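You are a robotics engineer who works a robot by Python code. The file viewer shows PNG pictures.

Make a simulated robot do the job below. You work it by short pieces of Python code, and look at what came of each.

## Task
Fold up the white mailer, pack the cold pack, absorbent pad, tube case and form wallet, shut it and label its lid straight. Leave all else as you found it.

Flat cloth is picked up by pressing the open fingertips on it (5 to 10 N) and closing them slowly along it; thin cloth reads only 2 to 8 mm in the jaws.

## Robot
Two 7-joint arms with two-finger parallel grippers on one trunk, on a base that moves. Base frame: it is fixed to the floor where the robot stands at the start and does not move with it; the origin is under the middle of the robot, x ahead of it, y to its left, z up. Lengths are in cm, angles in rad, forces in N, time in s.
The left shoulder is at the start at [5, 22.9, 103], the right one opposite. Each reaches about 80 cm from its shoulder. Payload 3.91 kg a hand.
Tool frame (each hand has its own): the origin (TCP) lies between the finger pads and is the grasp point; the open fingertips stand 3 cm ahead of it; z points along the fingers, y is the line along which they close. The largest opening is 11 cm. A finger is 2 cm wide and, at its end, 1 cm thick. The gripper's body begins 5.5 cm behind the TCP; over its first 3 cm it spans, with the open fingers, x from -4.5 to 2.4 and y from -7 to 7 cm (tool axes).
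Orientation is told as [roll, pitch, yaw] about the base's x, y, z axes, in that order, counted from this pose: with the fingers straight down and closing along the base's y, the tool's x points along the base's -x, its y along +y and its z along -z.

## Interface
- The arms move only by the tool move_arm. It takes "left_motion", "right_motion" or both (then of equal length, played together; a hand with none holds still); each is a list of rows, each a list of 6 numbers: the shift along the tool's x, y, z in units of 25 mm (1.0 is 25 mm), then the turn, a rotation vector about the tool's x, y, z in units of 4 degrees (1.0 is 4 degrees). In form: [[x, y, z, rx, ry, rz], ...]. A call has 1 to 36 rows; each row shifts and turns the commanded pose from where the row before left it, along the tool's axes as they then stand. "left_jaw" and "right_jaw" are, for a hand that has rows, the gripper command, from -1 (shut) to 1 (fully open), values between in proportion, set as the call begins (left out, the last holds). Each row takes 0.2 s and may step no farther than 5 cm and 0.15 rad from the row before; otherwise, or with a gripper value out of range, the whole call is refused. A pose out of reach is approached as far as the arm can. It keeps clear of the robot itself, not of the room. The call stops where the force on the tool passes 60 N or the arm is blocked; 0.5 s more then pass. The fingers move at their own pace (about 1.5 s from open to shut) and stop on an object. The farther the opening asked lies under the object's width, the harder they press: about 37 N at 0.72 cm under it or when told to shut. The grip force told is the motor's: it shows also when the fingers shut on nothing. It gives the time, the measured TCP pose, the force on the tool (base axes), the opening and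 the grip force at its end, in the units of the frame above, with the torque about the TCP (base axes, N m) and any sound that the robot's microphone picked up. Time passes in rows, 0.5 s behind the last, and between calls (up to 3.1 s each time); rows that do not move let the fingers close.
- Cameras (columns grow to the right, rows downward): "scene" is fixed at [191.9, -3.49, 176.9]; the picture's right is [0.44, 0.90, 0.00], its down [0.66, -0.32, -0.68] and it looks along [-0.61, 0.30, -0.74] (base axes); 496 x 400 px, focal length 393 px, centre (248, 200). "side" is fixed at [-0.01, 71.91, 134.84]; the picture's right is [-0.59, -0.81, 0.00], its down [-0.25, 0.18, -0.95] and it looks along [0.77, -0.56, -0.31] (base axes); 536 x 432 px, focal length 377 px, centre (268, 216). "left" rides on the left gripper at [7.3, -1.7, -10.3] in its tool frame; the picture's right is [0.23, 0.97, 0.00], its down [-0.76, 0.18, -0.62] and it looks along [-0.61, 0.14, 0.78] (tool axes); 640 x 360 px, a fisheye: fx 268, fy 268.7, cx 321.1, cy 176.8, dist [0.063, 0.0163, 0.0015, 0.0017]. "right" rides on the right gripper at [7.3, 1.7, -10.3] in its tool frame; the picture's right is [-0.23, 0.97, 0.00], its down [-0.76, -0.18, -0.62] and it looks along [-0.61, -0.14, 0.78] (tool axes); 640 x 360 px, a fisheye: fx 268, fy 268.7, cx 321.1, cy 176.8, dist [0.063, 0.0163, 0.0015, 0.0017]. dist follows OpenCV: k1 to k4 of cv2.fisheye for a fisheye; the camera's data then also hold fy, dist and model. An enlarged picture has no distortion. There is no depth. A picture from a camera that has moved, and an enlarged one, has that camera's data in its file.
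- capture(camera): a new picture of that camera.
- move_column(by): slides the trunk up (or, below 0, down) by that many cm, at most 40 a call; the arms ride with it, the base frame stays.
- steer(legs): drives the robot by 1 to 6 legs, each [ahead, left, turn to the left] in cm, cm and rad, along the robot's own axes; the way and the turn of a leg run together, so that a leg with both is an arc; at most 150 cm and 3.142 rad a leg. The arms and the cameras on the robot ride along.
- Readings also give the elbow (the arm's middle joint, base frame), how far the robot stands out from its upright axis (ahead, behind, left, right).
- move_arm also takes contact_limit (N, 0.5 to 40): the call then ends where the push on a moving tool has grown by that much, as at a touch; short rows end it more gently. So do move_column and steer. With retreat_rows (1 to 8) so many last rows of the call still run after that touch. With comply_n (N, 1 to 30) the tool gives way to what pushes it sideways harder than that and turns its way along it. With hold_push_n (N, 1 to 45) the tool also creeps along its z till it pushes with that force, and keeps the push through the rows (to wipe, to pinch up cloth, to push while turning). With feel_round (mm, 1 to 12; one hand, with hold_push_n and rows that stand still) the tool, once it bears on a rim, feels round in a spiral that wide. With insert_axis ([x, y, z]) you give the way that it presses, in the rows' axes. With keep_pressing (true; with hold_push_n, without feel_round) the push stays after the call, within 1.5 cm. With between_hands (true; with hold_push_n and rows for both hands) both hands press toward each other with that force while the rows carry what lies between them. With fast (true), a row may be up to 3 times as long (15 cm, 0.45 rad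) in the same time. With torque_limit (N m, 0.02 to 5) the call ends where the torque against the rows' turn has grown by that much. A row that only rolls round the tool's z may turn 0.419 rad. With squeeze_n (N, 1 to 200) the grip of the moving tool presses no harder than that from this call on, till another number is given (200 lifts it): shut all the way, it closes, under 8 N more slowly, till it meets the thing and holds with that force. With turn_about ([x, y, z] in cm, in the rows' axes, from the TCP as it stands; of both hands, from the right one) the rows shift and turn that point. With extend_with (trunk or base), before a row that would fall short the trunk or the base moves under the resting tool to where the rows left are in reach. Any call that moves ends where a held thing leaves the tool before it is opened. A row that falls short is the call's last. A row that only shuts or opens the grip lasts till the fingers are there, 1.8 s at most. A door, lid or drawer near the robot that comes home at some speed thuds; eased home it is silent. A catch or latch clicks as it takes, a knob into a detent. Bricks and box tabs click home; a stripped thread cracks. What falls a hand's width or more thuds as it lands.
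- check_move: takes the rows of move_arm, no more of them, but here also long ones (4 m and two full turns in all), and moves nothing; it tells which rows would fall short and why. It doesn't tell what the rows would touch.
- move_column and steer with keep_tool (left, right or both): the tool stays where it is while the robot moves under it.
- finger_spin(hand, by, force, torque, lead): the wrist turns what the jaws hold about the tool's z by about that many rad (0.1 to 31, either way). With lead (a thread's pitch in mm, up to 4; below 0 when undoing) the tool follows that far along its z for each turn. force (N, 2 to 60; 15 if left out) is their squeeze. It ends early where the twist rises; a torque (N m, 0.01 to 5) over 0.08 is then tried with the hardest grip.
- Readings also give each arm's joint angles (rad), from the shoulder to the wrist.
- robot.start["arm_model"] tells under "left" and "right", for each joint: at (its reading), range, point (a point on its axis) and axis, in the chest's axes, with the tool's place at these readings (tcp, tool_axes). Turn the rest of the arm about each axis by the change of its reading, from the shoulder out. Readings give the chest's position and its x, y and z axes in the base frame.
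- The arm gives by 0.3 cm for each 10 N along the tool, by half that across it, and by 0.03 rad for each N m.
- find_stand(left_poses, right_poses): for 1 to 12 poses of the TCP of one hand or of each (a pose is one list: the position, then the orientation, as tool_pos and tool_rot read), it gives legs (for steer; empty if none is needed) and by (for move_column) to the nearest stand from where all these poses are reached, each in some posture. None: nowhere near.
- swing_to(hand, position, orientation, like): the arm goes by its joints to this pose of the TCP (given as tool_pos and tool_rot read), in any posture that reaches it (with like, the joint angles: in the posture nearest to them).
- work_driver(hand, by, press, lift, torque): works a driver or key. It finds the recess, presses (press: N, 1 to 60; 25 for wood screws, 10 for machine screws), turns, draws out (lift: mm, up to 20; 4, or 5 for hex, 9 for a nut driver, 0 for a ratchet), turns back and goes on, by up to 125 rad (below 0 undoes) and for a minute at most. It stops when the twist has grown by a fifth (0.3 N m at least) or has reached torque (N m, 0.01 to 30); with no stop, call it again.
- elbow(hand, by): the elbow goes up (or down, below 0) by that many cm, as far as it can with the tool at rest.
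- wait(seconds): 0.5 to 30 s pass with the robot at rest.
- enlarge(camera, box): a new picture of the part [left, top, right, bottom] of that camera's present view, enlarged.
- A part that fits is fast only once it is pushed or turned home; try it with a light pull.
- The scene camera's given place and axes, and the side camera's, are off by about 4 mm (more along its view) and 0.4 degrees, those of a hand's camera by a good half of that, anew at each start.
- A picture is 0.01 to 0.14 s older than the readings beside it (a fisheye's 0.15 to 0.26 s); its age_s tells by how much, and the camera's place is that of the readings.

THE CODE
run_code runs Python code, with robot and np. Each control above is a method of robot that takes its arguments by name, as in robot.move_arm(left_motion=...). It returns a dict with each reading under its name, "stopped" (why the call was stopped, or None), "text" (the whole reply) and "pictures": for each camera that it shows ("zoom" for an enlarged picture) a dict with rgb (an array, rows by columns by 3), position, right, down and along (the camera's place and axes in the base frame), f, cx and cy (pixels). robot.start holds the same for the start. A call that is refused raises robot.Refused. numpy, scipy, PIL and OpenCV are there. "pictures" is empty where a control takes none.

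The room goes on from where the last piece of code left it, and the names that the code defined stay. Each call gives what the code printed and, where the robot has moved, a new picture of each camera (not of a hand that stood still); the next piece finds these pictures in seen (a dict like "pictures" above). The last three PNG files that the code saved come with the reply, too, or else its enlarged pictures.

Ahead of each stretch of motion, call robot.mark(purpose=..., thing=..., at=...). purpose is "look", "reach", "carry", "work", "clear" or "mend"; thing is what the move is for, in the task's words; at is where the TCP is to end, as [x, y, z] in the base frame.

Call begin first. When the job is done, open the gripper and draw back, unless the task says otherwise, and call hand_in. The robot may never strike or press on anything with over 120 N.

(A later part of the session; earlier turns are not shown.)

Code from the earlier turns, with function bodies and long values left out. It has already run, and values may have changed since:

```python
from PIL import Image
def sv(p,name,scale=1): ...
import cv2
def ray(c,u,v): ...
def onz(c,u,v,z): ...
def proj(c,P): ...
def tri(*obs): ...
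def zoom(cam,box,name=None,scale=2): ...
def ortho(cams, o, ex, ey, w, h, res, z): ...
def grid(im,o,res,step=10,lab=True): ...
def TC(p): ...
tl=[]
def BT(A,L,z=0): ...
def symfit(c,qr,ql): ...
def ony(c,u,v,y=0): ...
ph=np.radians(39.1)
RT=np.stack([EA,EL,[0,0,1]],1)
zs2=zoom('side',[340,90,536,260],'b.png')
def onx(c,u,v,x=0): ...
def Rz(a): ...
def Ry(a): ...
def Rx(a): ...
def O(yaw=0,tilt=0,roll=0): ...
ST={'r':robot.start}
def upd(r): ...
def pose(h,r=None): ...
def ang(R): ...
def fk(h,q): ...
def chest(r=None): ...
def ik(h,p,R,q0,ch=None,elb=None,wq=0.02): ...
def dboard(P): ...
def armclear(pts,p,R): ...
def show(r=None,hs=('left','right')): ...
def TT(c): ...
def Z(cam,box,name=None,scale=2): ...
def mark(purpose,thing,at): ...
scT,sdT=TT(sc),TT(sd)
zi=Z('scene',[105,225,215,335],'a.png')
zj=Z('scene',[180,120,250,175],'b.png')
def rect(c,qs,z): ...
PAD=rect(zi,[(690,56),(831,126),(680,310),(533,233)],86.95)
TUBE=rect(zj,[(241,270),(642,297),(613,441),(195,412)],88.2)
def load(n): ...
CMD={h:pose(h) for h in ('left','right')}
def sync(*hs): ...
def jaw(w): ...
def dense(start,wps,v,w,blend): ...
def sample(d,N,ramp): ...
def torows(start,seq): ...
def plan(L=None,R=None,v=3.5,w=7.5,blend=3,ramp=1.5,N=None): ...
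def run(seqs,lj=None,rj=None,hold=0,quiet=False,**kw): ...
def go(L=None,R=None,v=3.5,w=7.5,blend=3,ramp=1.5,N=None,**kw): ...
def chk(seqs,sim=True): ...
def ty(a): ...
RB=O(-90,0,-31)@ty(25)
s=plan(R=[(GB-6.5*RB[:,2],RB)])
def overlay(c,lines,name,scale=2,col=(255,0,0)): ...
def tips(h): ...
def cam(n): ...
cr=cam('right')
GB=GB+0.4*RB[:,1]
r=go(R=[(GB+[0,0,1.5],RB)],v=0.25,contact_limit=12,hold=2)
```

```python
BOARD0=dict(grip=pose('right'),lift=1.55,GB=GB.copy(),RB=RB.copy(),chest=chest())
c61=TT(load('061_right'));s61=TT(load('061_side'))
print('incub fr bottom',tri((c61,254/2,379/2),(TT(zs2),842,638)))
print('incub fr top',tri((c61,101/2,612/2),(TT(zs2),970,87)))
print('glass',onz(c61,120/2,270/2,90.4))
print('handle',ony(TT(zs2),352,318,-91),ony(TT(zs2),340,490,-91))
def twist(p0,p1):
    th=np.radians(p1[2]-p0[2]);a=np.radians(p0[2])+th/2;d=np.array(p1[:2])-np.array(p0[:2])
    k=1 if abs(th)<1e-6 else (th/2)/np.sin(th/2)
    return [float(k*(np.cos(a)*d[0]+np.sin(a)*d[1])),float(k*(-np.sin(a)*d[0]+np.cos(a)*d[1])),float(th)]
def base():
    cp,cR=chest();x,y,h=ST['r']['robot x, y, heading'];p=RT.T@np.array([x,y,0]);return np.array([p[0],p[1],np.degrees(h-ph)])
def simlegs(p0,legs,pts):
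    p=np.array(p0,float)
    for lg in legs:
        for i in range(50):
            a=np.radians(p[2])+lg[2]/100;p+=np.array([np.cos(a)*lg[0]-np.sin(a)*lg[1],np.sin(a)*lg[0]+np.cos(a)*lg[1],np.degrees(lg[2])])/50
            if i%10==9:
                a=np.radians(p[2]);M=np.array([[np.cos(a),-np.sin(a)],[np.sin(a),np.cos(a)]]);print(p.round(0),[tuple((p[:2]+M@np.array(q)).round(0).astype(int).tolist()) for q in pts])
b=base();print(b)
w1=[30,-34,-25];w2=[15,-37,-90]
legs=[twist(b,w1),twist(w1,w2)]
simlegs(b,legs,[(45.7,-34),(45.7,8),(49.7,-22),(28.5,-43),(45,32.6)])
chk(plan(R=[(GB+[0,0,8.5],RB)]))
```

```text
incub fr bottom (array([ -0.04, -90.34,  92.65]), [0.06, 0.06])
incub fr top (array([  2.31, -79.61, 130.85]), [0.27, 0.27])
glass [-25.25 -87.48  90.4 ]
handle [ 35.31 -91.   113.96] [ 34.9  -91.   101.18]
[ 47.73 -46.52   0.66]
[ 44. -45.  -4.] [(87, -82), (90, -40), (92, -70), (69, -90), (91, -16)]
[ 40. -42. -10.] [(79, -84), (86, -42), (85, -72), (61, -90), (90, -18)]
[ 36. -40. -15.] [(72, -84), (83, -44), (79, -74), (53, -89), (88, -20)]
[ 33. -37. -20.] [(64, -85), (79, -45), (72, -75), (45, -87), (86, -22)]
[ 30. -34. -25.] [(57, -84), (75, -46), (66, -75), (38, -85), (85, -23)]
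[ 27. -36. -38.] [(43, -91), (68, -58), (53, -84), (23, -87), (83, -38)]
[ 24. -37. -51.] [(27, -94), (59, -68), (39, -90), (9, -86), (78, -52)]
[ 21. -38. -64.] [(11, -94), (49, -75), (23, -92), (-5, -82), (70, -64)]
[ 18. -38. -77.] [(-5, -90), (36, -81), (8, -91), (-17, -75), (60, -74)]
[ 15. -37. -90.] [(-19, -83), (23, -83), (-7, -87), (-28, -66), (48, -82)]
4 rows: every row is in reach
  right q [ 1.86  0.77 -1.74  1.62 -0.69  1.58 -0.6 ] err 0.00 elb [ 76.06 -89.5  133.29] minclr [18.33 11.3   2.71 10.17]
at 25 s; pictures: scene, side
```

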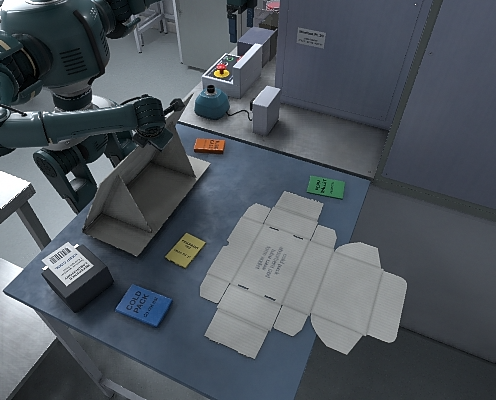

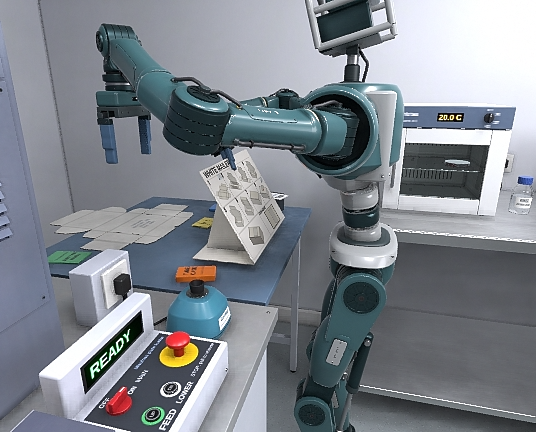

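```python
mark('carry','instruction board that blocks the mailer',[1,-71,119.5])
r=go(R=[(GB+[0,0,8.5],RB)],v=2.0)
w1=[31,-30,-20];w2=[14,-31,-90]
legs=[twist(base(),w1),twist(w1,w2)]
simlegs(base(),legs,[(45.7,-34),(45.7,8),(49.7,-22),(28.5,-43),(45,32.6)])
r=upd(robot.steer(legs=legs));sync();show();print(base())
```

```text
t 26.2 stopped: None chest [ 47.99 -46.59 127.05] hd 0.5
  right tcp [ 88.76 -60.49 119.53] tip [ 87.36 -59.24 117.19] ytr [-103.16  -21.2   -33.17] F [-0.14 -0.01 -2.7 ] M [-0.05 -0.16  0.02] w 0.28 37.4
     q [ 1.86  0.77 -1.75  1.61 -0.68  1.59 -0.61] elb [ 76.05 -89.43 133.54] clr [20.51 16.47  8.67 15.92]
[ 44. -44.  -3.] [(87, -80), (90, -38), (92, -69), (70, -88), (91, -14)]
[ 40. -41.  -8.] [(81, -80), (87, -39), (87, -69), (63, -87), (89, -14)]
[ 37. -37. -12.] [(75, -80), (83, -39), (81, -69), (56, -85), (88, -15)]
[ 34. -34. -16.] [(69, -79), (80, -39), (76, -69), (50, -83), (86, -15)]
[ 31. -30. -20.] [(62, -78), (77, -38), (70, -68), (43, -80), (84, -15)]
[ 28. -32. -34.] [(47, -86), (70, -51), (57, -78), (27, -83), (83, -30)]
[ 24. -33. -48.] [(30, -90), (61, -62), (41, -85), (12, -83), (79, -45)]
[ 21. -33. -62.] [(12, -89), (49, -70), (25, -87), (-4, -79), (71, -58)]
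[ 17. -33. -76.] [(-5, -85), (36, -75), (8, -86), (-18, -71), (60, -68)]
[ 14. -31. -90.] [(-20, -77), (22, -77), (-8, -81), (-29, -59), (47, -76)]
t 31.3 stopped: None chest [ 14.03 -30.99 126.84] hd -89.4
  left tcp [ 47.08 -76.05 124.33] tip [ 47.08 -76.06 121.33] ytr [-89.41   0.06  -0.06] F [ 0.07  0.72 -0.4 ] M [0.01 0.   0.02] w 11.03 0.0
     q [ 1.74  1.   -1.26  1.63 -1.44  2.01 -2.47] elb [ 62.23 -53.47 130.49] clr [27.12 27.82 42.03 44.8 ]
  right tcp [ -0.08 -71.96 119.63] tip [  1.18 -70.55 117.3 ] ytr [166.89 -21.2  -33.52] F [-0.67  0.29 -2.1 ] M [-0.12  0.04 -0.03] w 0.28 37.1
     q [ 1.86  0.77 -1.75  1.6  -0.68  1.59 -0.61] elb [-28.74 -59.19 133.26] clr [86.48 89.9  82.18 80.56]
[ 14.03 -30.78 -89.46]
at 31 s; pictures: scene, right, left, side
```

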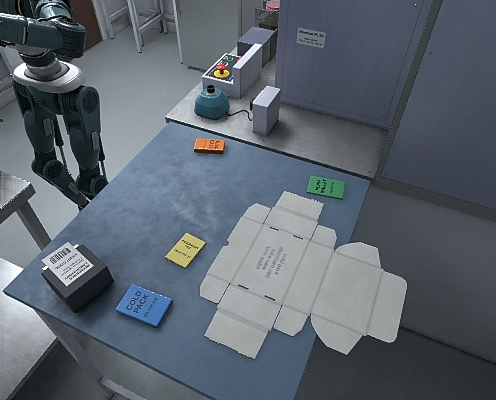

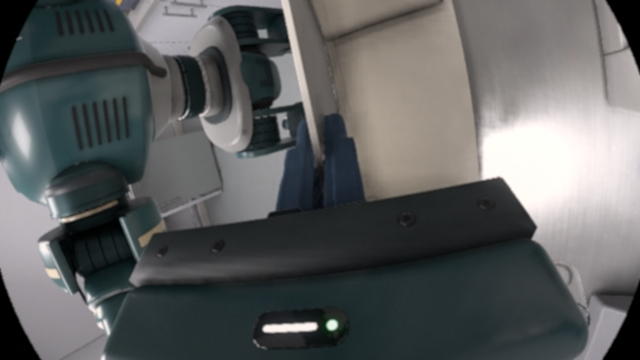

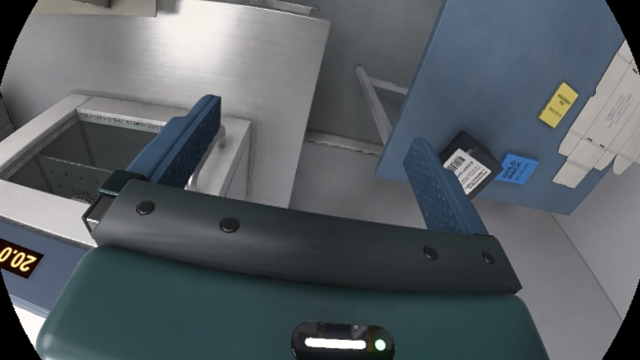

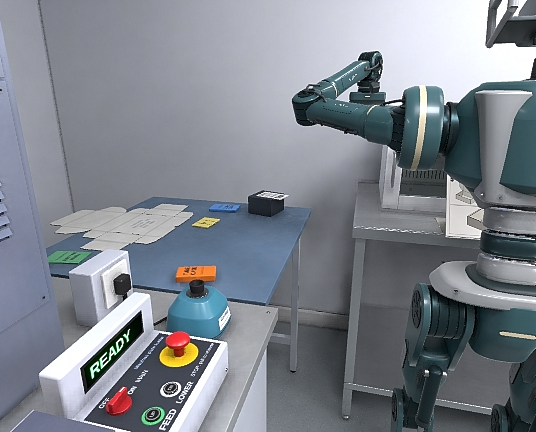

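```python
cl=cam('left');cr=cam('right')
sv(cl,'a.png',2);sv(cr,'b.png',2)
print('fl bottom',tri((cl,251,120),(TT(zs2),290,600)))
print('fr bottom',tri((cl,76,95),(TT(zs2),842,638),(c61,127,189.5),(cr,612,105)))
print('table corner',tri((cl,331,21),(sdT,778/2.2,497/2.2)),onz(cl,331,21,90.3))
im=ortho([cl],(-40,-120),(1,0),(0,1),100,70,9,90.3);im2=ortho([cr],(-40,-120),(1,0),(0,1),100,70,9,90.3)
sv(np.vstack([grid(im,(-40,-120),9,10),grid(im2,(-40,-120),9,10)]),'c.png')
```

```text
fl bottom (array([ 37.82, -92.21,  92.02]), [0.18, 0.18])
fr bottom (array([ -1.02, -93.37,  91.3 ]), [0.07, 0.45, 0.75, 0.35])
table corner (array([ 47.68, -72.97,  90.33]), [0.09, 0.09]) [ 47.78 -72.97  90.3 ]
at 31 s; pictures: a.png, b.png, c.png
```

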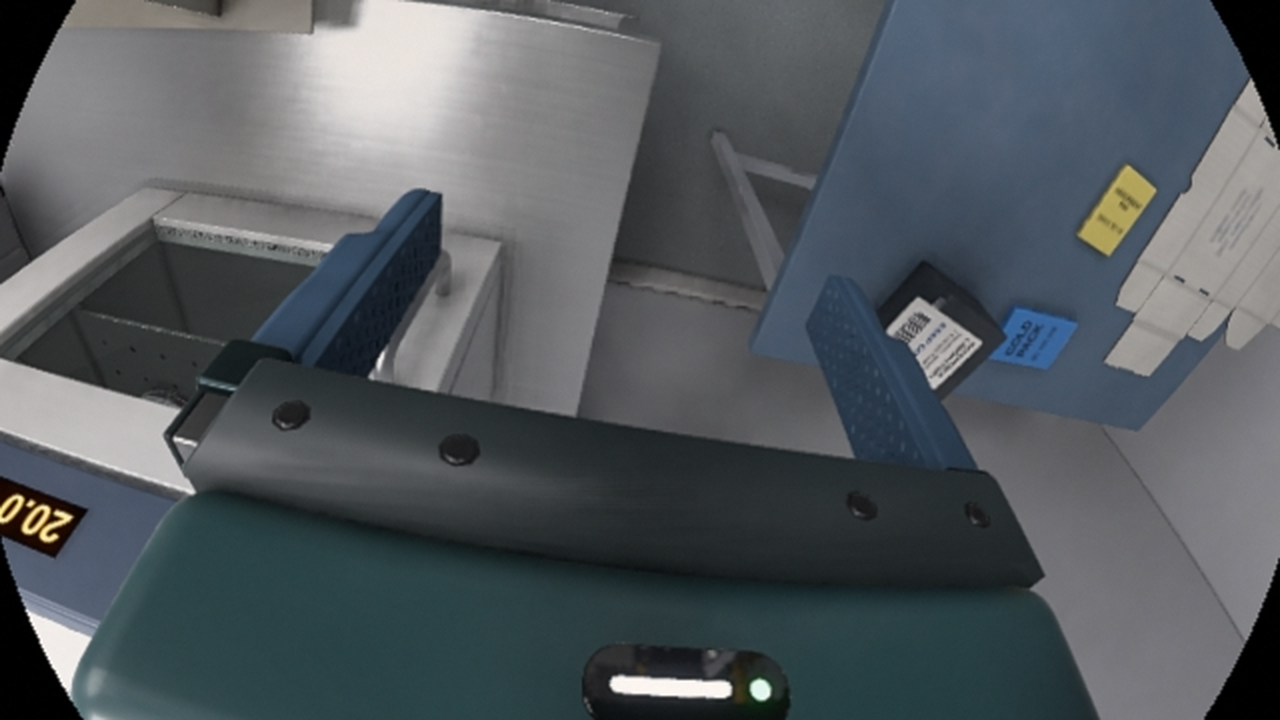

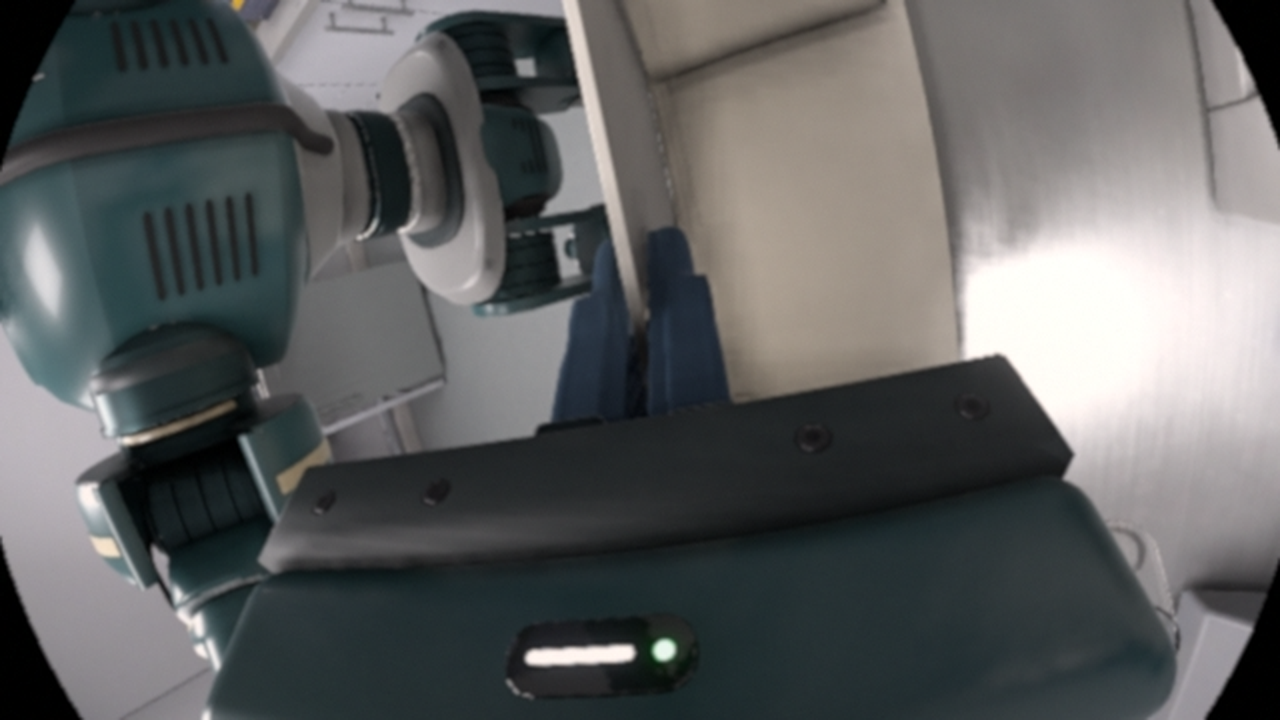

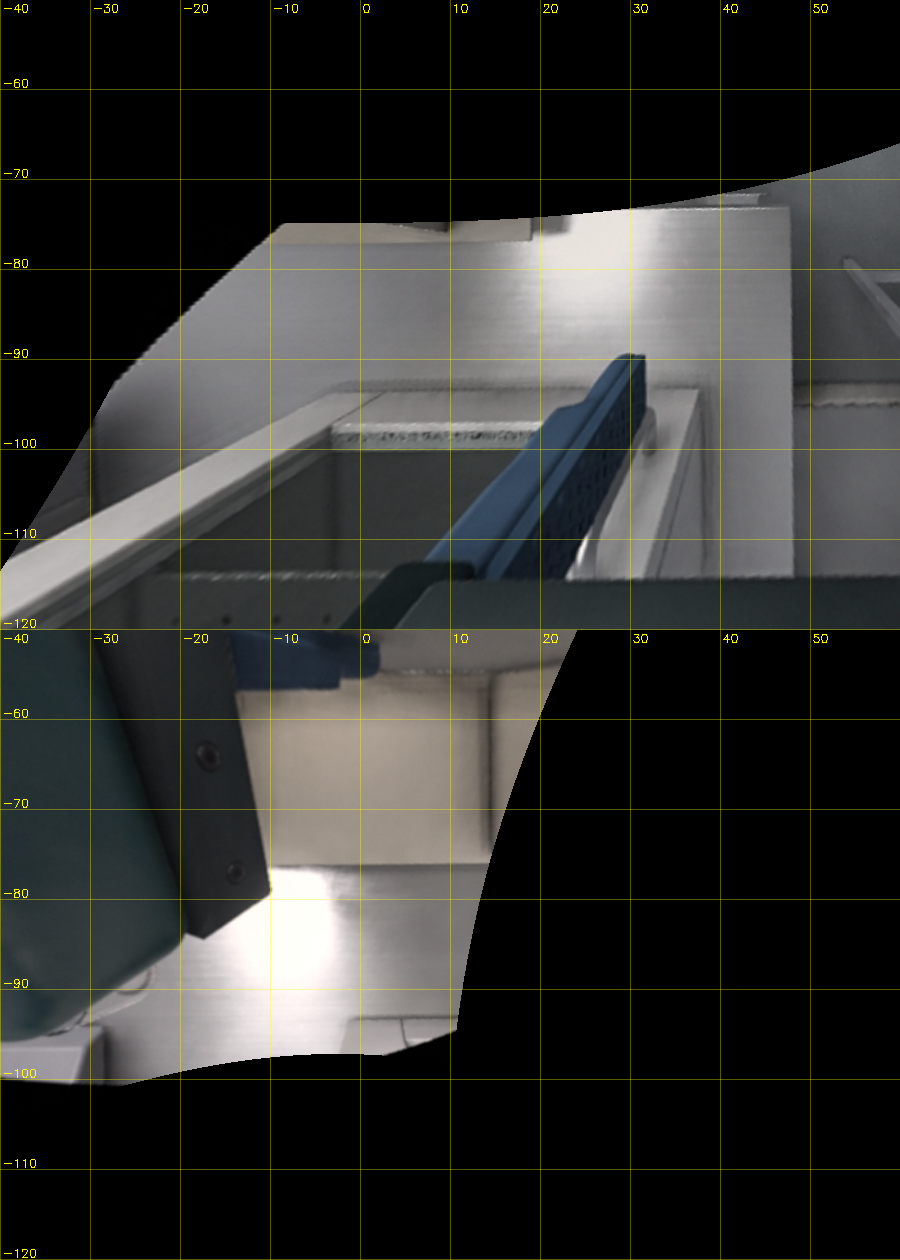

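```python
r=upd(robot.wait(seconds=1.5));show(r,('right',))
p,R=pose('right')
RP=Rz(-10.5)@Rz(-89.46-0.5)@RB
PP=np.array([-6.0,-82.2,GB[2]+4.1])
s=plan(R=[(np.array([-5.5,-77,119.3]),RP),(PP+[0,0,3.2],RP),(PP+[0,0,1.0],RP)],v=1.6,w=3,blend=2);chk(s)
print(PP+RP@np.array([8.1,1.9,-11.3]),PP-19*RP[:,2])
sv(ortho([c61],(-45,-105),(1,0),(0,1),50,35,16,90.3),'a.png')
```

```text
t 32.8 stopped: None chest [ 14.05 -30.98 126.84] hd -89.4
  right tcp [ -0.07 -71.94 119.64] tip [  1.19 -70.53 117.31] ytr [166.77 -21.2  -33.52] F [ 0.3  -0.11 -3.2 ] M [-0.14  0.01 -0.02] w 0.28 37.2
     q [ 1.86  0.77 -1.75  1.6  -0.68  1.59 -0.61] elb [-28.72 -59.17 133.28] clr [86.47 89.89 82.18 80.56]
11 rows: every row is in reach
  right q [ 1.76  0.68 -1.79  1.12 -0.73  1.69 -0.8 ] err 0.00 elb [-26.4  -61.45 131.19] minclr [86.47 90.42 82.53 80.93]
[ -5.05 -91.19 125.81] [-15.51 -89.46 129.84]
at 33 s; pictures: scene, side, a.png
```

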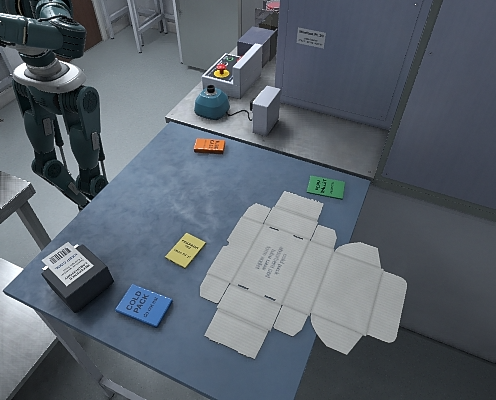

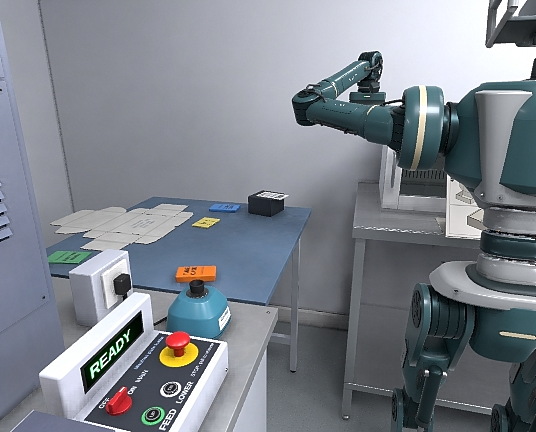

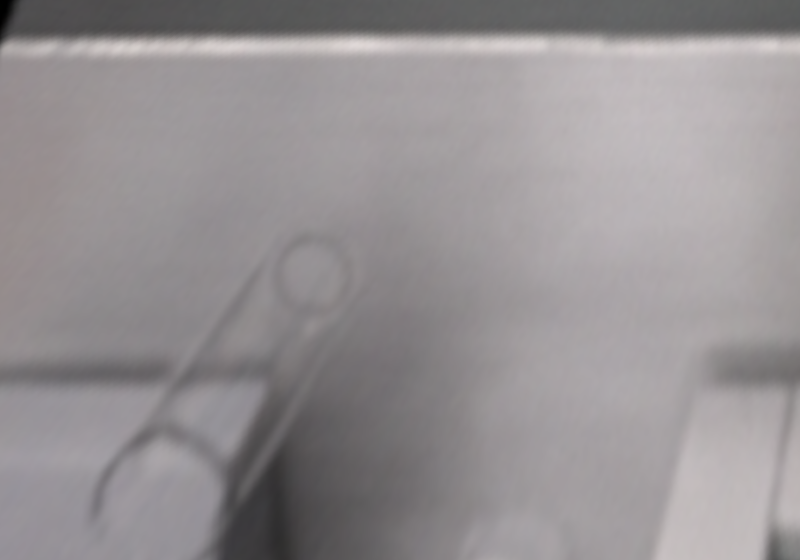

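```python
PP=np.array([-5.0,-81.1,GB[2]+4.1])
mark('carry','instruction board that blocks the mailer',PP)
r=go(R=[(np.array([-4.5,-77,119.0]),RP),(PP+[0,0,2.6],RP),(PP+[0,0,1.0],RP)],v=1.4,w=3,blend=2)
if not r['stopped']:
    r=go(R=[(PP+[0,0,-0.6],RP)],v=0.2,contact_limit=3.5,hold=2)
```

```text
t 35.3 stopped: None chest [ 14.06 -30.98 126.84] hd -89.4
  right tcp [ -5.12 -81.08 116.04] tip [ -3.62 -79.94 113.71] ytr [156.   -21.37 -33.4 ] F [ 0.22 -0.05 -2.8 ] M [-0.16  0.04 -0.01] w 0.28 37.6
     q [ 1.75  0.7  -1.76  1.21 -0.75  1.65 -0.74] elb [-27.12 -60.97 130.95] clr [86.46 94.2  85.86 84.65]
t 37.5 stopped: stopped in row 8 (right hand): the force on the tool changed by as much as was asked; the commanded pose now lies on the row's line, as far along as the tool got chest [ 13.99 -31.15 126.77] hd -89.4
  right tcp [ -4.95 -81.17 115.17] tip [ -3.44 -80.05 112.84] ytr [155.89 -21.6  -33.35] F [-0.87  0.83 -2.3 ] M [-0.28 -0.14 -0.03] w 0.28 36.8
     q [ 1.75  0.7  -1.79  1.21 -0.73  1.62 -0.76] elb [-27.19 -61.14 130.83] clr [86.49 93.86 85.39 84.17]
at 38 s; pictures: scene, right, side
```

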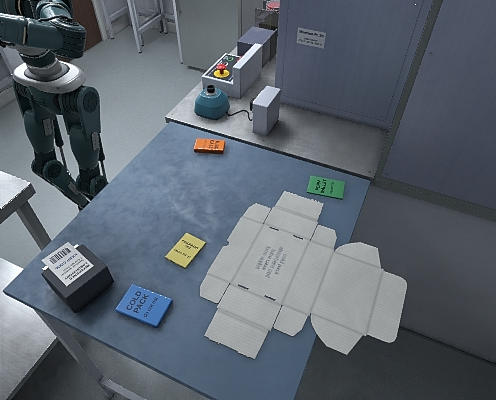

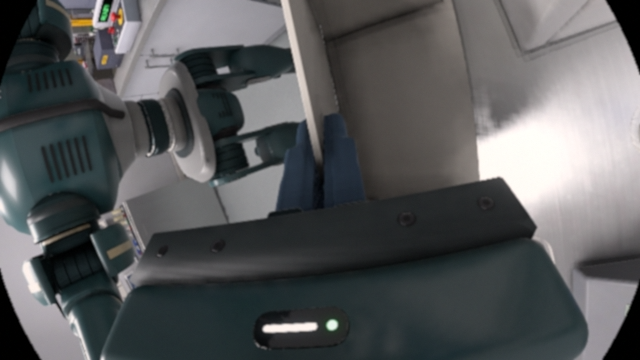

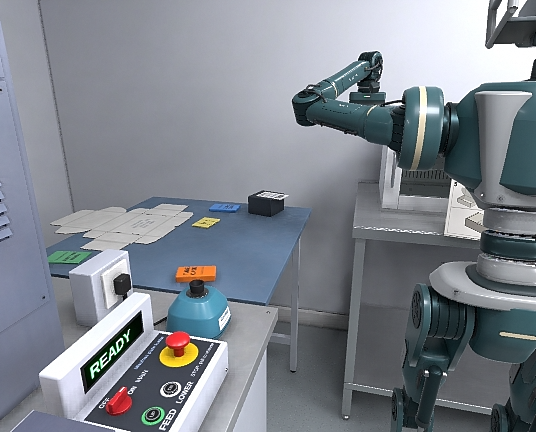

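```python
p,R=CMD['right']
r=go(R=[(p+[0,0,-0.15],R)],N=1,ramp=0)
mark('clear','instruction board that blocks the mailer',p)
r=run({'right':[CMD['right']]},rj=2.5,hold=2)
BOARD1=dict(grip=pose('right'),base=base())
```

```text
t 38.0 stopped: None chest [ 13.99 -31.13 126.79] hd -89.4
  right tcp [ -4.94 -81.27 115.1 ] tip [ -3.42 -80.12 112.78] ytr [155.77 -21.6  -33.69] F [-0.18  0.41  0.2 ] M [-0.32 -0.37 -0.05] w 0.28 37.0
     q [ 1.75  0.7  -1.78  1.2  -0.73  1.63 -0.76] elb [-26.97 -61.29 130.81] clr [86.5  93.85 85.35 84.14]
t 39.2 stopped: None chest [ 13.99 -31.13 126.78] hd -89.4
  right tcp [ -4.8  -81.07 114.94] tip [ -3.29 -79.92 112.61] ytr [155.77 -21.31 -33.63] F [ 0.54 -1.08 -1.2 ] M [ 0.02 -0.03 -0.01] w 2.47 0.0
     q [ 1.75  0.7  -1.79  1.2  -0.73  1.63 -0.76] elb [-27.02 -61.26 130.79] clr [86.49 93.75 85.14 83.88]
at 39 s; pictures: scene, right, side
```

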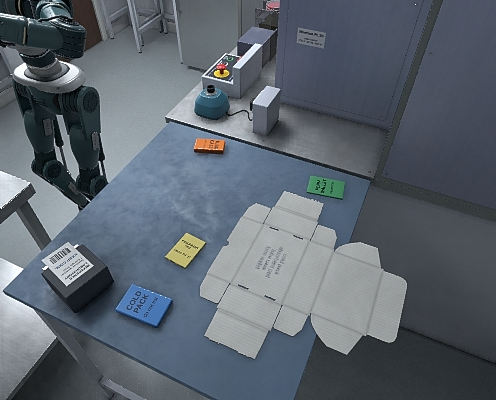

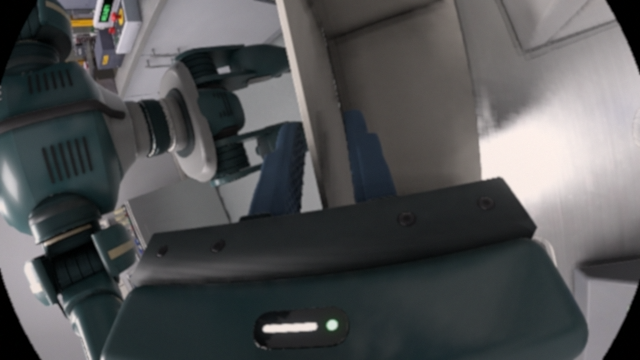

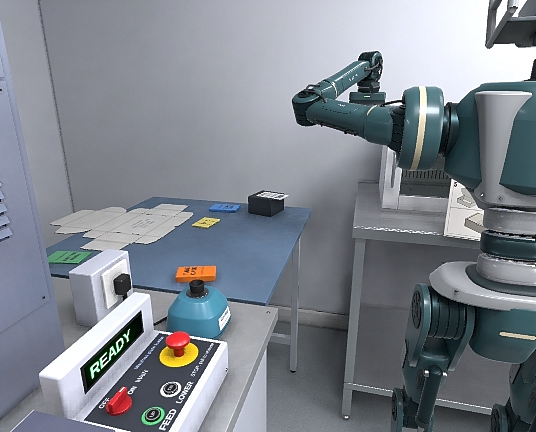

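```python
p,R=CMD['right']
s=plan(R=[(p-6.5*R[:,2],R),(np.array([-7,-74,123.5]),O(-185,0,0))],v=3,w=7,blend=2);chk(s,False)
mark('clear','instruction board that blocks the mailer',[-7,-74,123.5])
r=run(s)
if not r['stopped']:
    w1=[31,-30,-20];w2=[47.3,-46.1,0]
    legs=[twist(base(),w1),twist(w1,w2)]
    mark('reach','absorbent pad',[90,-67,123.5])
    r=upd(robot.steer(legs=legs));sync();show();print(base())
```

```text
10 rows: every row is in reach
t 41.7 stopped: None chest [ 14.09 -30.98 126.67] hd -89.4
  right tcp [ -7.   -73.89 123.4 ] tip [ -7.01 -73.89 120.4 ] ytr [175.2    0.23   0.  ] F [-0.11  0.34 -0.5 ] M [ 0.01  0.   -0.04] w 2.47 0.0
     q [ 2.17  0.83 -1.83  1.81 -1.15  1.67 -0.53] elb [-30.15 -55.23 138.76] clr [86.36 93.13 87.91 83.44]
t 47.1 stopped: None chest [ 47.78 -45.93 126.72] hd 1.4
  left tcp [ 92.48 -12.17 124.34] tip [ 92.48 -12.17 121.34] ytr [ 1.47  0.06 -0.11] F [ 0.32  0.39 -0.3 ] M [ 0.01 -0.01 -0.01] w 11.03 0.1
     q [ 1.74  1.   -1.26  1.63 -1.44  2.01 -2.47] elb [ 69.65   2.52 130.43] clr [36.85 36.   28.92 32.11]
  right tcp [ 91.06 -66.32 123.36] tip [ 91.05 -66.33 120.36] ytr [-94.05   0.29  -0.11] F [ 0.03 -0.28  0.  ] M [-0.02  0.    0.  ] w 2.47 0.1
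     q [ 2.16  0.83 -1.83  1.8  -1.15  1.67 -0.53] elb [ 72.71 -89.77 138.82] clr [26.2  23.9  14.01 18.31]
[ 47.81 -45.98   1.18]
at 47 s; pictures: scene, right, left, side
```

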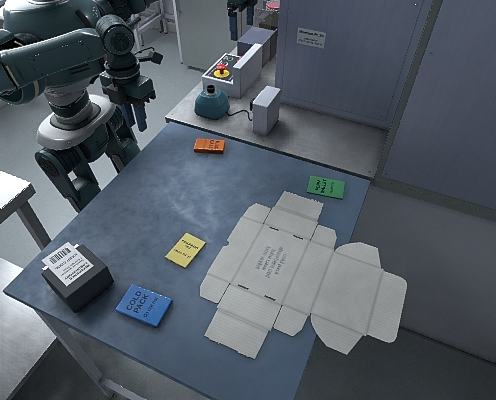

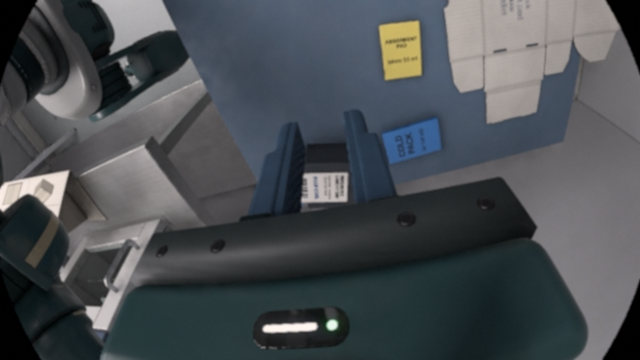

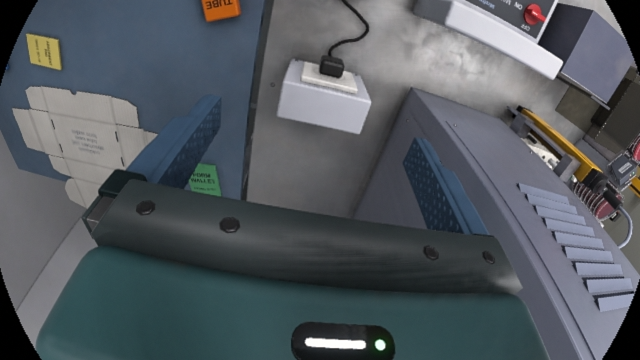

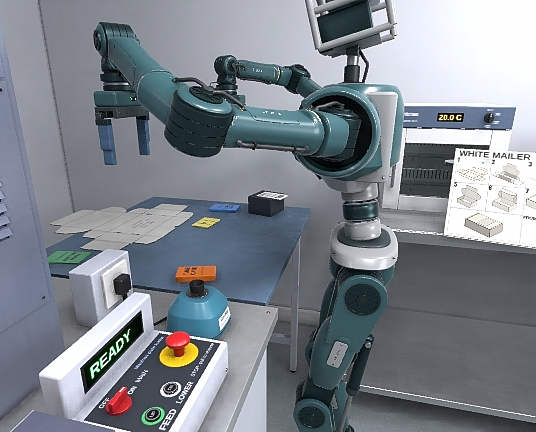

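```python
def dboard(P): return np.full(len(np.atleast_2d(P)),99.)
TZ=86.2
pc=PAD.mean(0);tc=TUBE.mean(0)
s=plan(L=[(np.array([tc[0],tc[1],104]),O(15)),(np.array([tc[0],tc[1],TZ+3+5.0]),O(18.9))],R=[(np.array([pc[0],pc[1],104]),O(-95.5)),(np.array([pc[0],pc[1],TZ+3+4.0]),O(-95.5))],v=3.5,blend=5);chk(s)
mark('reach','absorbent pad and tube case',[pc[0],pc[1],TZ+3.1])
r=run(s,lj=8.5,rj=9.5)
```

```text
13 rows: every row is in reach
  left q [ 1.22  0.68 -1.58  1.86 -1.9   1.43 -1.64] err 0.00 elb [ 75.53  -4.34 117.97] minclr [93.5 94.2 94.5 95.5]
  right q [ 1.53  0.64 -2.01  1.19 -1.42  1.13 -0.93] err 0.00 elb [ 79.62 -85.17 124.81] minclr [93.5 94.2 94.5 95.5]
t 50.1 stopped: None chest [ 47.9  -45.98 126.53] hd 1.4
  left tcp [ 88.65 -31.03  94.15] tip [ 88.64 -31.02  91.15] ytr [18.65 -0.11  0.29] F [ 0.72  0.57 -0.5 ] M [0.04 0.02 0.01] w 8.49 0.1
     q [ 1.31  0.68 -1.69  1.86 -1.85  1.37 -1.61] elb [ 76.36  -4.48 119.74] clr [93.5 94.2 94.5 95.5]
  right tcp [104.09 -72.88  92.92] tip [104.09 -72.87  89.92] ytr [-95.36  -0.17   0.  ] F [-0.14 -0.01 -0.3 ] M [-0.05 -0.01  0.  ] w 9.49 0.0
     q [ 1.52  0.65 -2.    1.19 -1.43  1.13 -0.94] elb [ 79.67 -85.3  124.39] clr [93.5 94.2 94.5 95.5]
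at 50 s; pictures: scene, right, left, side
```

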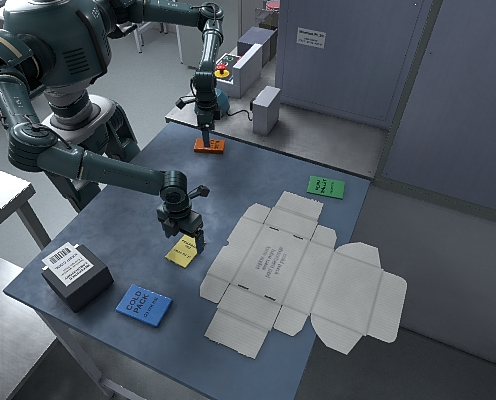

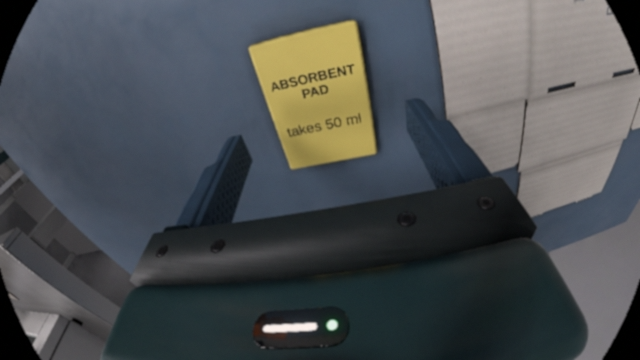

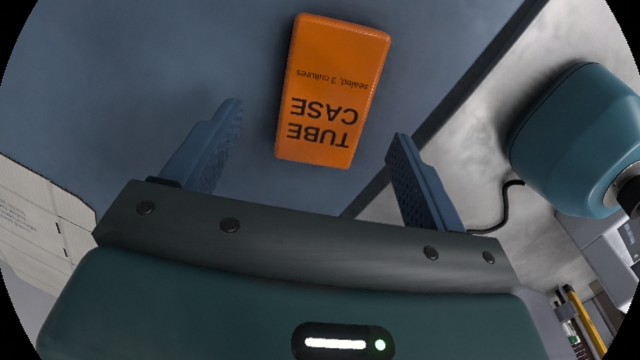

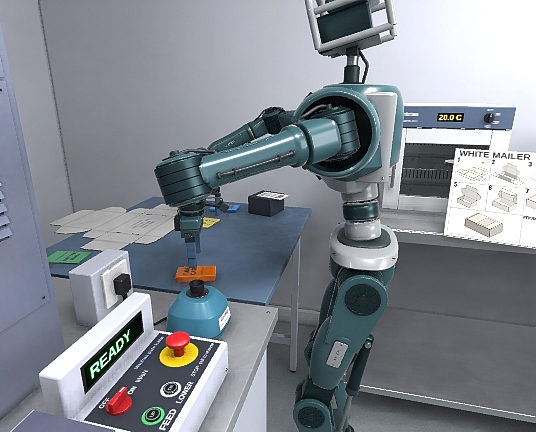

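```python
cl=cam('left');cr=cam('right');CAL={'l1':(cl,pose('left')),'r1':(cr,pose('right'))}
overlay(cr,[list(PAD)+[PAD[0]]]+tips('right'),'a.png')
overlay(cl,[list(TUBE)+[TUBE[0]]]+tips('left'),'b.png')
zt=Z('scene',[160,195,225,275],None);overlay(zt,tips('right'),'c.png',1)
```

```text
at 50 s; pictures: a.png, b.png, c.png
```

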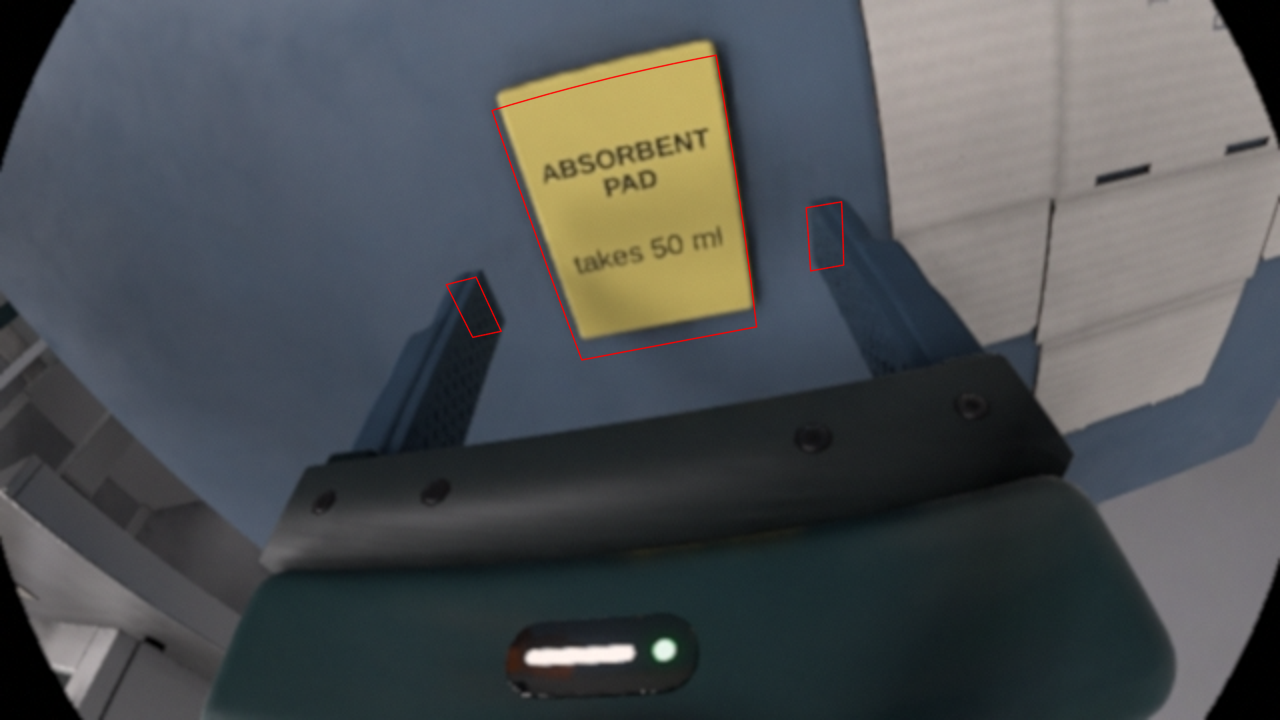

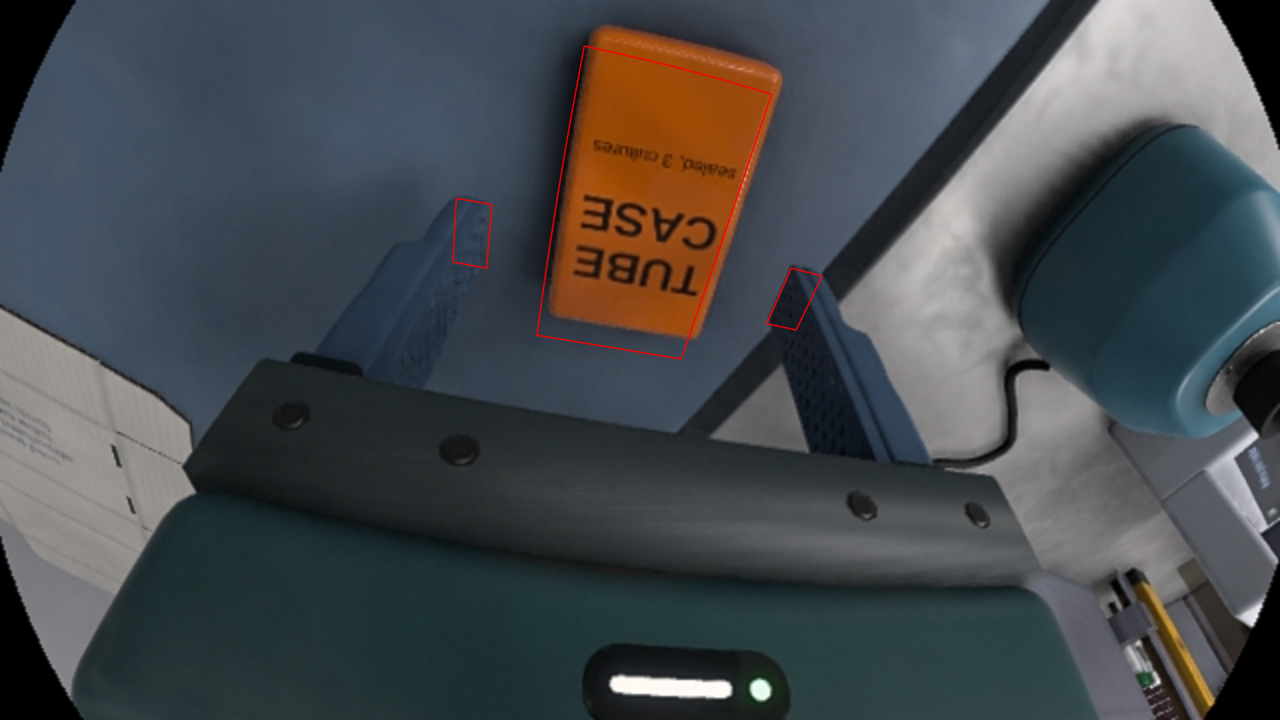

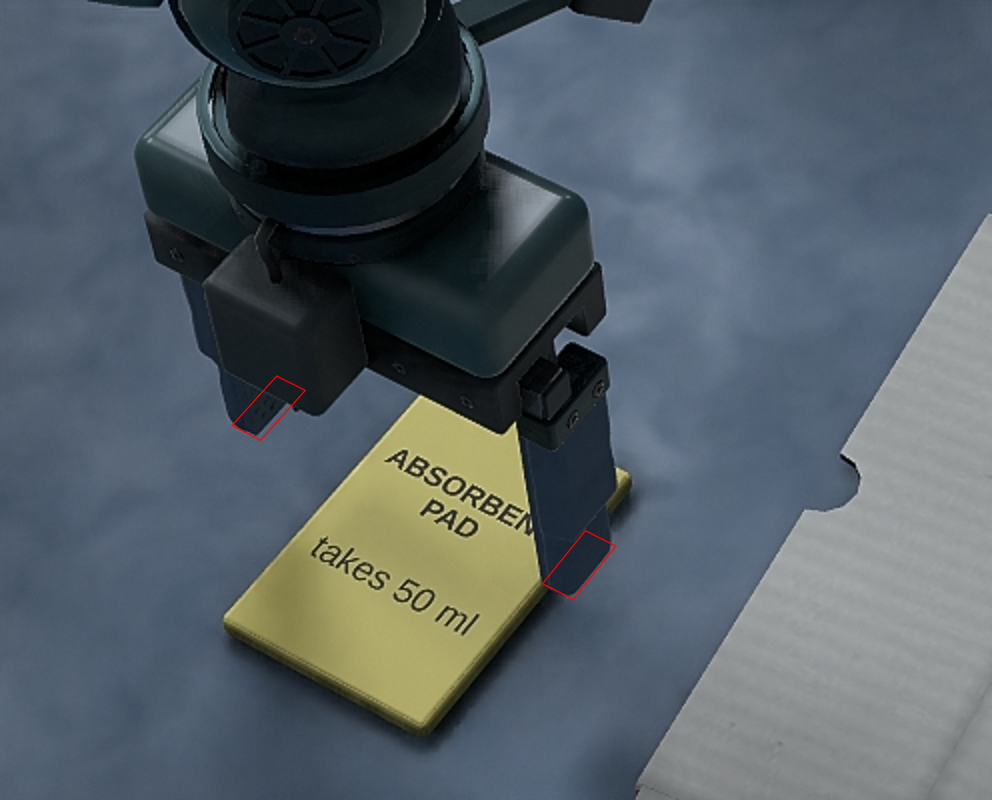

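```python
for a,b in zip([(690,56),(831,126),(680,310),(533,233)],[(497,95),(713,39),(754,307),(583,341)]): print(tri((zi,*a),(cr,b[0]/2-.25,b[1]/2-.25)))
for a,b in zip([(241,270),(642,297),(613,441),(195,412)],[(783,78),(698,340),(551,316),(593,30)]): print(tri((zj,*a),(cl,b[0]/2-.25,b[1]/2-.25)))
ztl=tl[0]
cs=[TT(c) for c in tl]
def near(P):
    return min(cs,key=lambda c:np.abs(proj(c,P)[0]-[248,200]).max())
P=onz(cr,1053/2,199/2,86.3);print(P);c=near(P);sv(c,'a.png',2);ZZ=c
```

```text
(array([101.08, -67.36,  86.55]), [0.2, 0.2])
(array([107.79, -67.96,  86.57]), [0.15, 0.15])
(array([106.8 , -77.65,  86.35]), [0.2, 0.2])
(array([ 99.99, -77.1 ,  86.32]), [0.23, 0.23])
(array([ 82.5 , -29.65,  87.75]), [0.21, 0.21])
(array([ 92.14, -25.97,  87.38]), [0.18, 0.18])
(array([ 94.12, -31.5 ,  87.55]), [0.22, 0.22])
(array([ 84.37, -35.15,  87.94]), [0.2, 0.2])
[119.51 -76.25  86.3 ]
at 50 s; pictures: a.png
```

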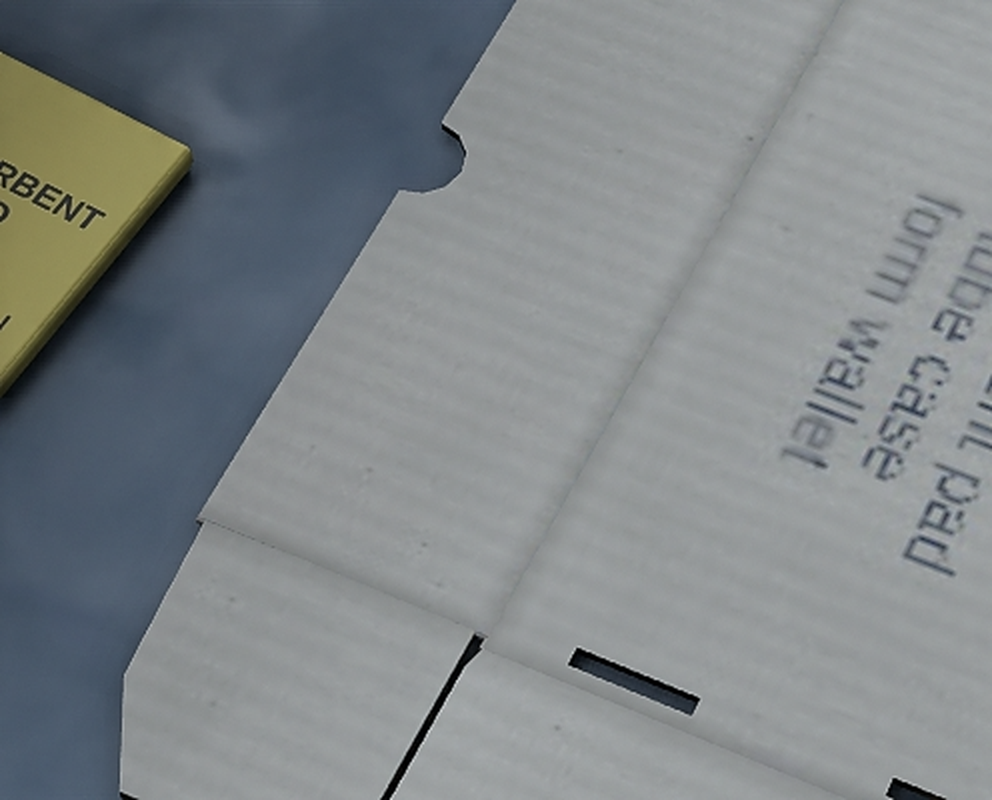

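```python
pc=np.array([103.9,-72.5]);tc=np.array([88.3,-30.6])
r=go(L=[(np.r_[tc,89.9],O(19.5))],R=[(np.r_[pc,89.7],O(-95.3))],v=1.6,quiet=True)
r=go(L=[(np.r_[tc,88.6],O(19.5))],R=[(np.r_[pc,88.3],O(-95.3))],v=0.15,ramp=0,contact_limit=3,hold=2)
```

```text
t 53.4 stopped: stopped in row 7 (right hand): the force on the tool changed by as much as was asked; the commanded pose now lies on the row's line, as far along as the tool got chest [ 47.9  -45.98 126.53] hd 1.4
  left tcp [ 88.25 -30.53  89.22] tip [ 88.24 -30.52  86.22] ytr [19.28 -0.06  0.29] F [-0.87  0.83 -0.2 ] M [ 0.02 -0.   -0.01] w 8.49 0.0
     q [ 1.22  0.66 -1.73  1.79 -1.93  1.28 -1.62] elb [ 75.93  -4.92 117.45] clr [93.5 94.2 94.5 95.5]
  right tcp [104.01 -72.48  88.95] tip [104.01 -72.47  85.95] ytr [-95.36  -0.17   0.  ] F [ 0.02  0.5  -0.1 ] M [-0.02  0.01  0.04] w 9.49 0.1
     q [ 1.43  0.6  -2.    1.1  -1.44  1.07 -0.96] elb [ 80.13 -84.05 122.06] clr [93.5 94.2 94.5 95.5]
at 53 s; pictures: scene, right, left, side
```

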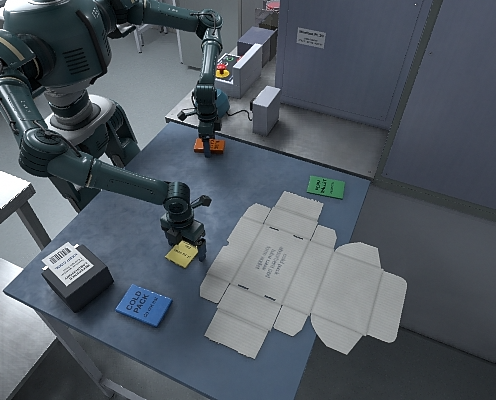

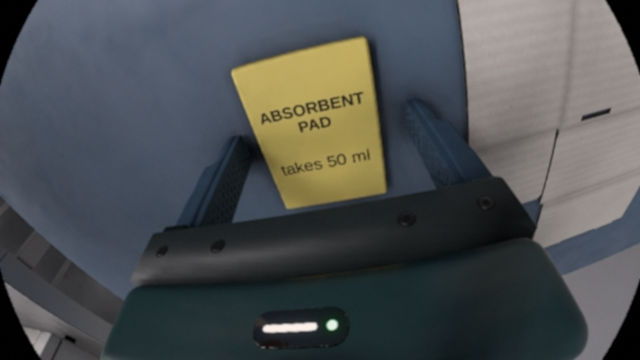

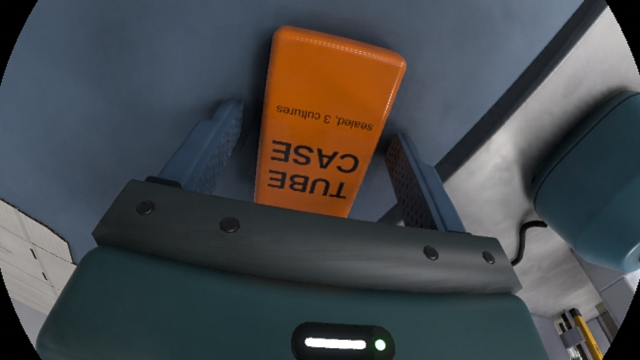

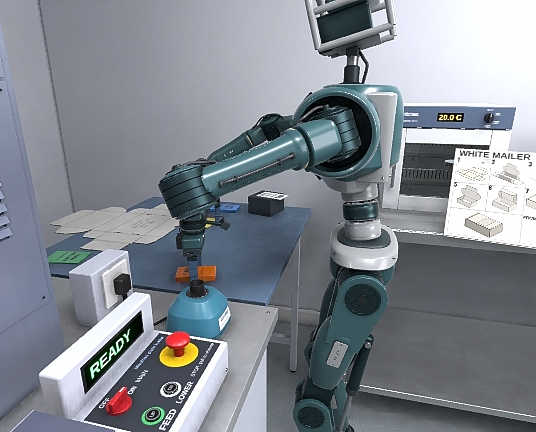

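```python
TZ=85.9
pl,Rl=CMD['left'];pr,Rr=CMD['right']
r=run({'left':[(pl,Rl)],'right':[(pr+[0,0,0.08],Rr)]},lj=0,rj=0,squeeze_n=14,hold=3)
ok=r['left_grip_width']>4 and r['right_grip_width']>5
if ok:
    PADP=np.array([74.2,-79.3,pr[2]+0.08]);TUBP=np.array([73.5,-29.0,pl[2]])
    s=plan(L=[(pl+[-1,0,2.5],Rl),(TUBP+[1,0,2.5],O(0)),(TUBP+[0,0,0.05],O(0))],R=[(pr+[-1,0,3],Rr),(PADP+[1.5,0,3],O(0)),(PADP+[0,0,0.05],O(0))],v=2.8,w=7,blend=2);chk(s)
    mark('carry','absorbent pad and tube case',PADP)
    r=run(s,hold=1)
```

```text
t 56.7 stopped: None chest [ 47.91 -45.98 126.53] hd 1.4
  left tcp [ 88.27 -30.52  89.23] tip [ 88.26 -30.51  86.23] ytr [19.28 -0.06  0.29] F [0.47 0.26 0.9 ] M [ 0.    0.02 -0.02] w 5.93 10.7
     q [ 1.22  0.66 -1.73  1.79 -1.93  1.28 -1.62] elb [ 75.94  -4.93 117.45] clr [93.5 94.2 94.5 95.5]
  right tcp [104.05 -72.47  89.03] tip [104.05 -72.46  86.03] ytr [-95.36  -0.17   0.  ] F [-0.38 -0.47  0.  ] M [-0.02  0.03  0.  ] w 6.93 11.4
     q [ 1.44  0.6  -2.    1.11 -1.44  1.07 -0.95] elb [ 80.11 -84.14 122.14] clr [93.5 94.2 94.5 95.5]
18 rows: every row is in reach
  left q [ 1.15  0.85 -1.89  2.3  -2.22  1.31 -1.59] err 0.00 elb [ 71.42  -0.34 117.11] minclr [93.5 94.2 94.5 95.5]
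  right q [ 1.57  1.45 -2.34  2.26 -2.12  1.   -2.14] err 0.00 elb [ 59.47 -99.2  125.12] minclr [93.5 94.2 94.5 95.5]
t 60.7 stopped: None chest [ 47.94 -45.97 126.42] hd 1.4
  left tcp [ 73.55 -29.31  89.17] tip [ 73.56 -29.32  86.17] ytr [-0.08  0.17 -0.23] F [-0.02 -0.5   0.5 ] M [ 0.07  0.06 -0.02] w 5.93 11.4
     q [ 1.16  0.84 -1.9   2.3  -2.22  1.31 -1.58] elb [ 71.77  -0.62 116.95] clr [93.5 94.2 94.5 95.5]
  right tcp [ 74.22 -79.49  89.28] tip [ 74.22 -79.5   86.28] ytr [-0.02 -0.   -0.17] F [ 0.47  0.26 -0.4 ] M [ 0.02 -0.    0.02] w 6.93 11.0
     q [ 1.5   1.46 -2.25  2.26 -2.11  1.03 -2.16] elb [ 59.02 -99.26 124.82] clr [93.5 94.2 94.5 95.5]
at 61 s; pictures: scene, right, left, side
```

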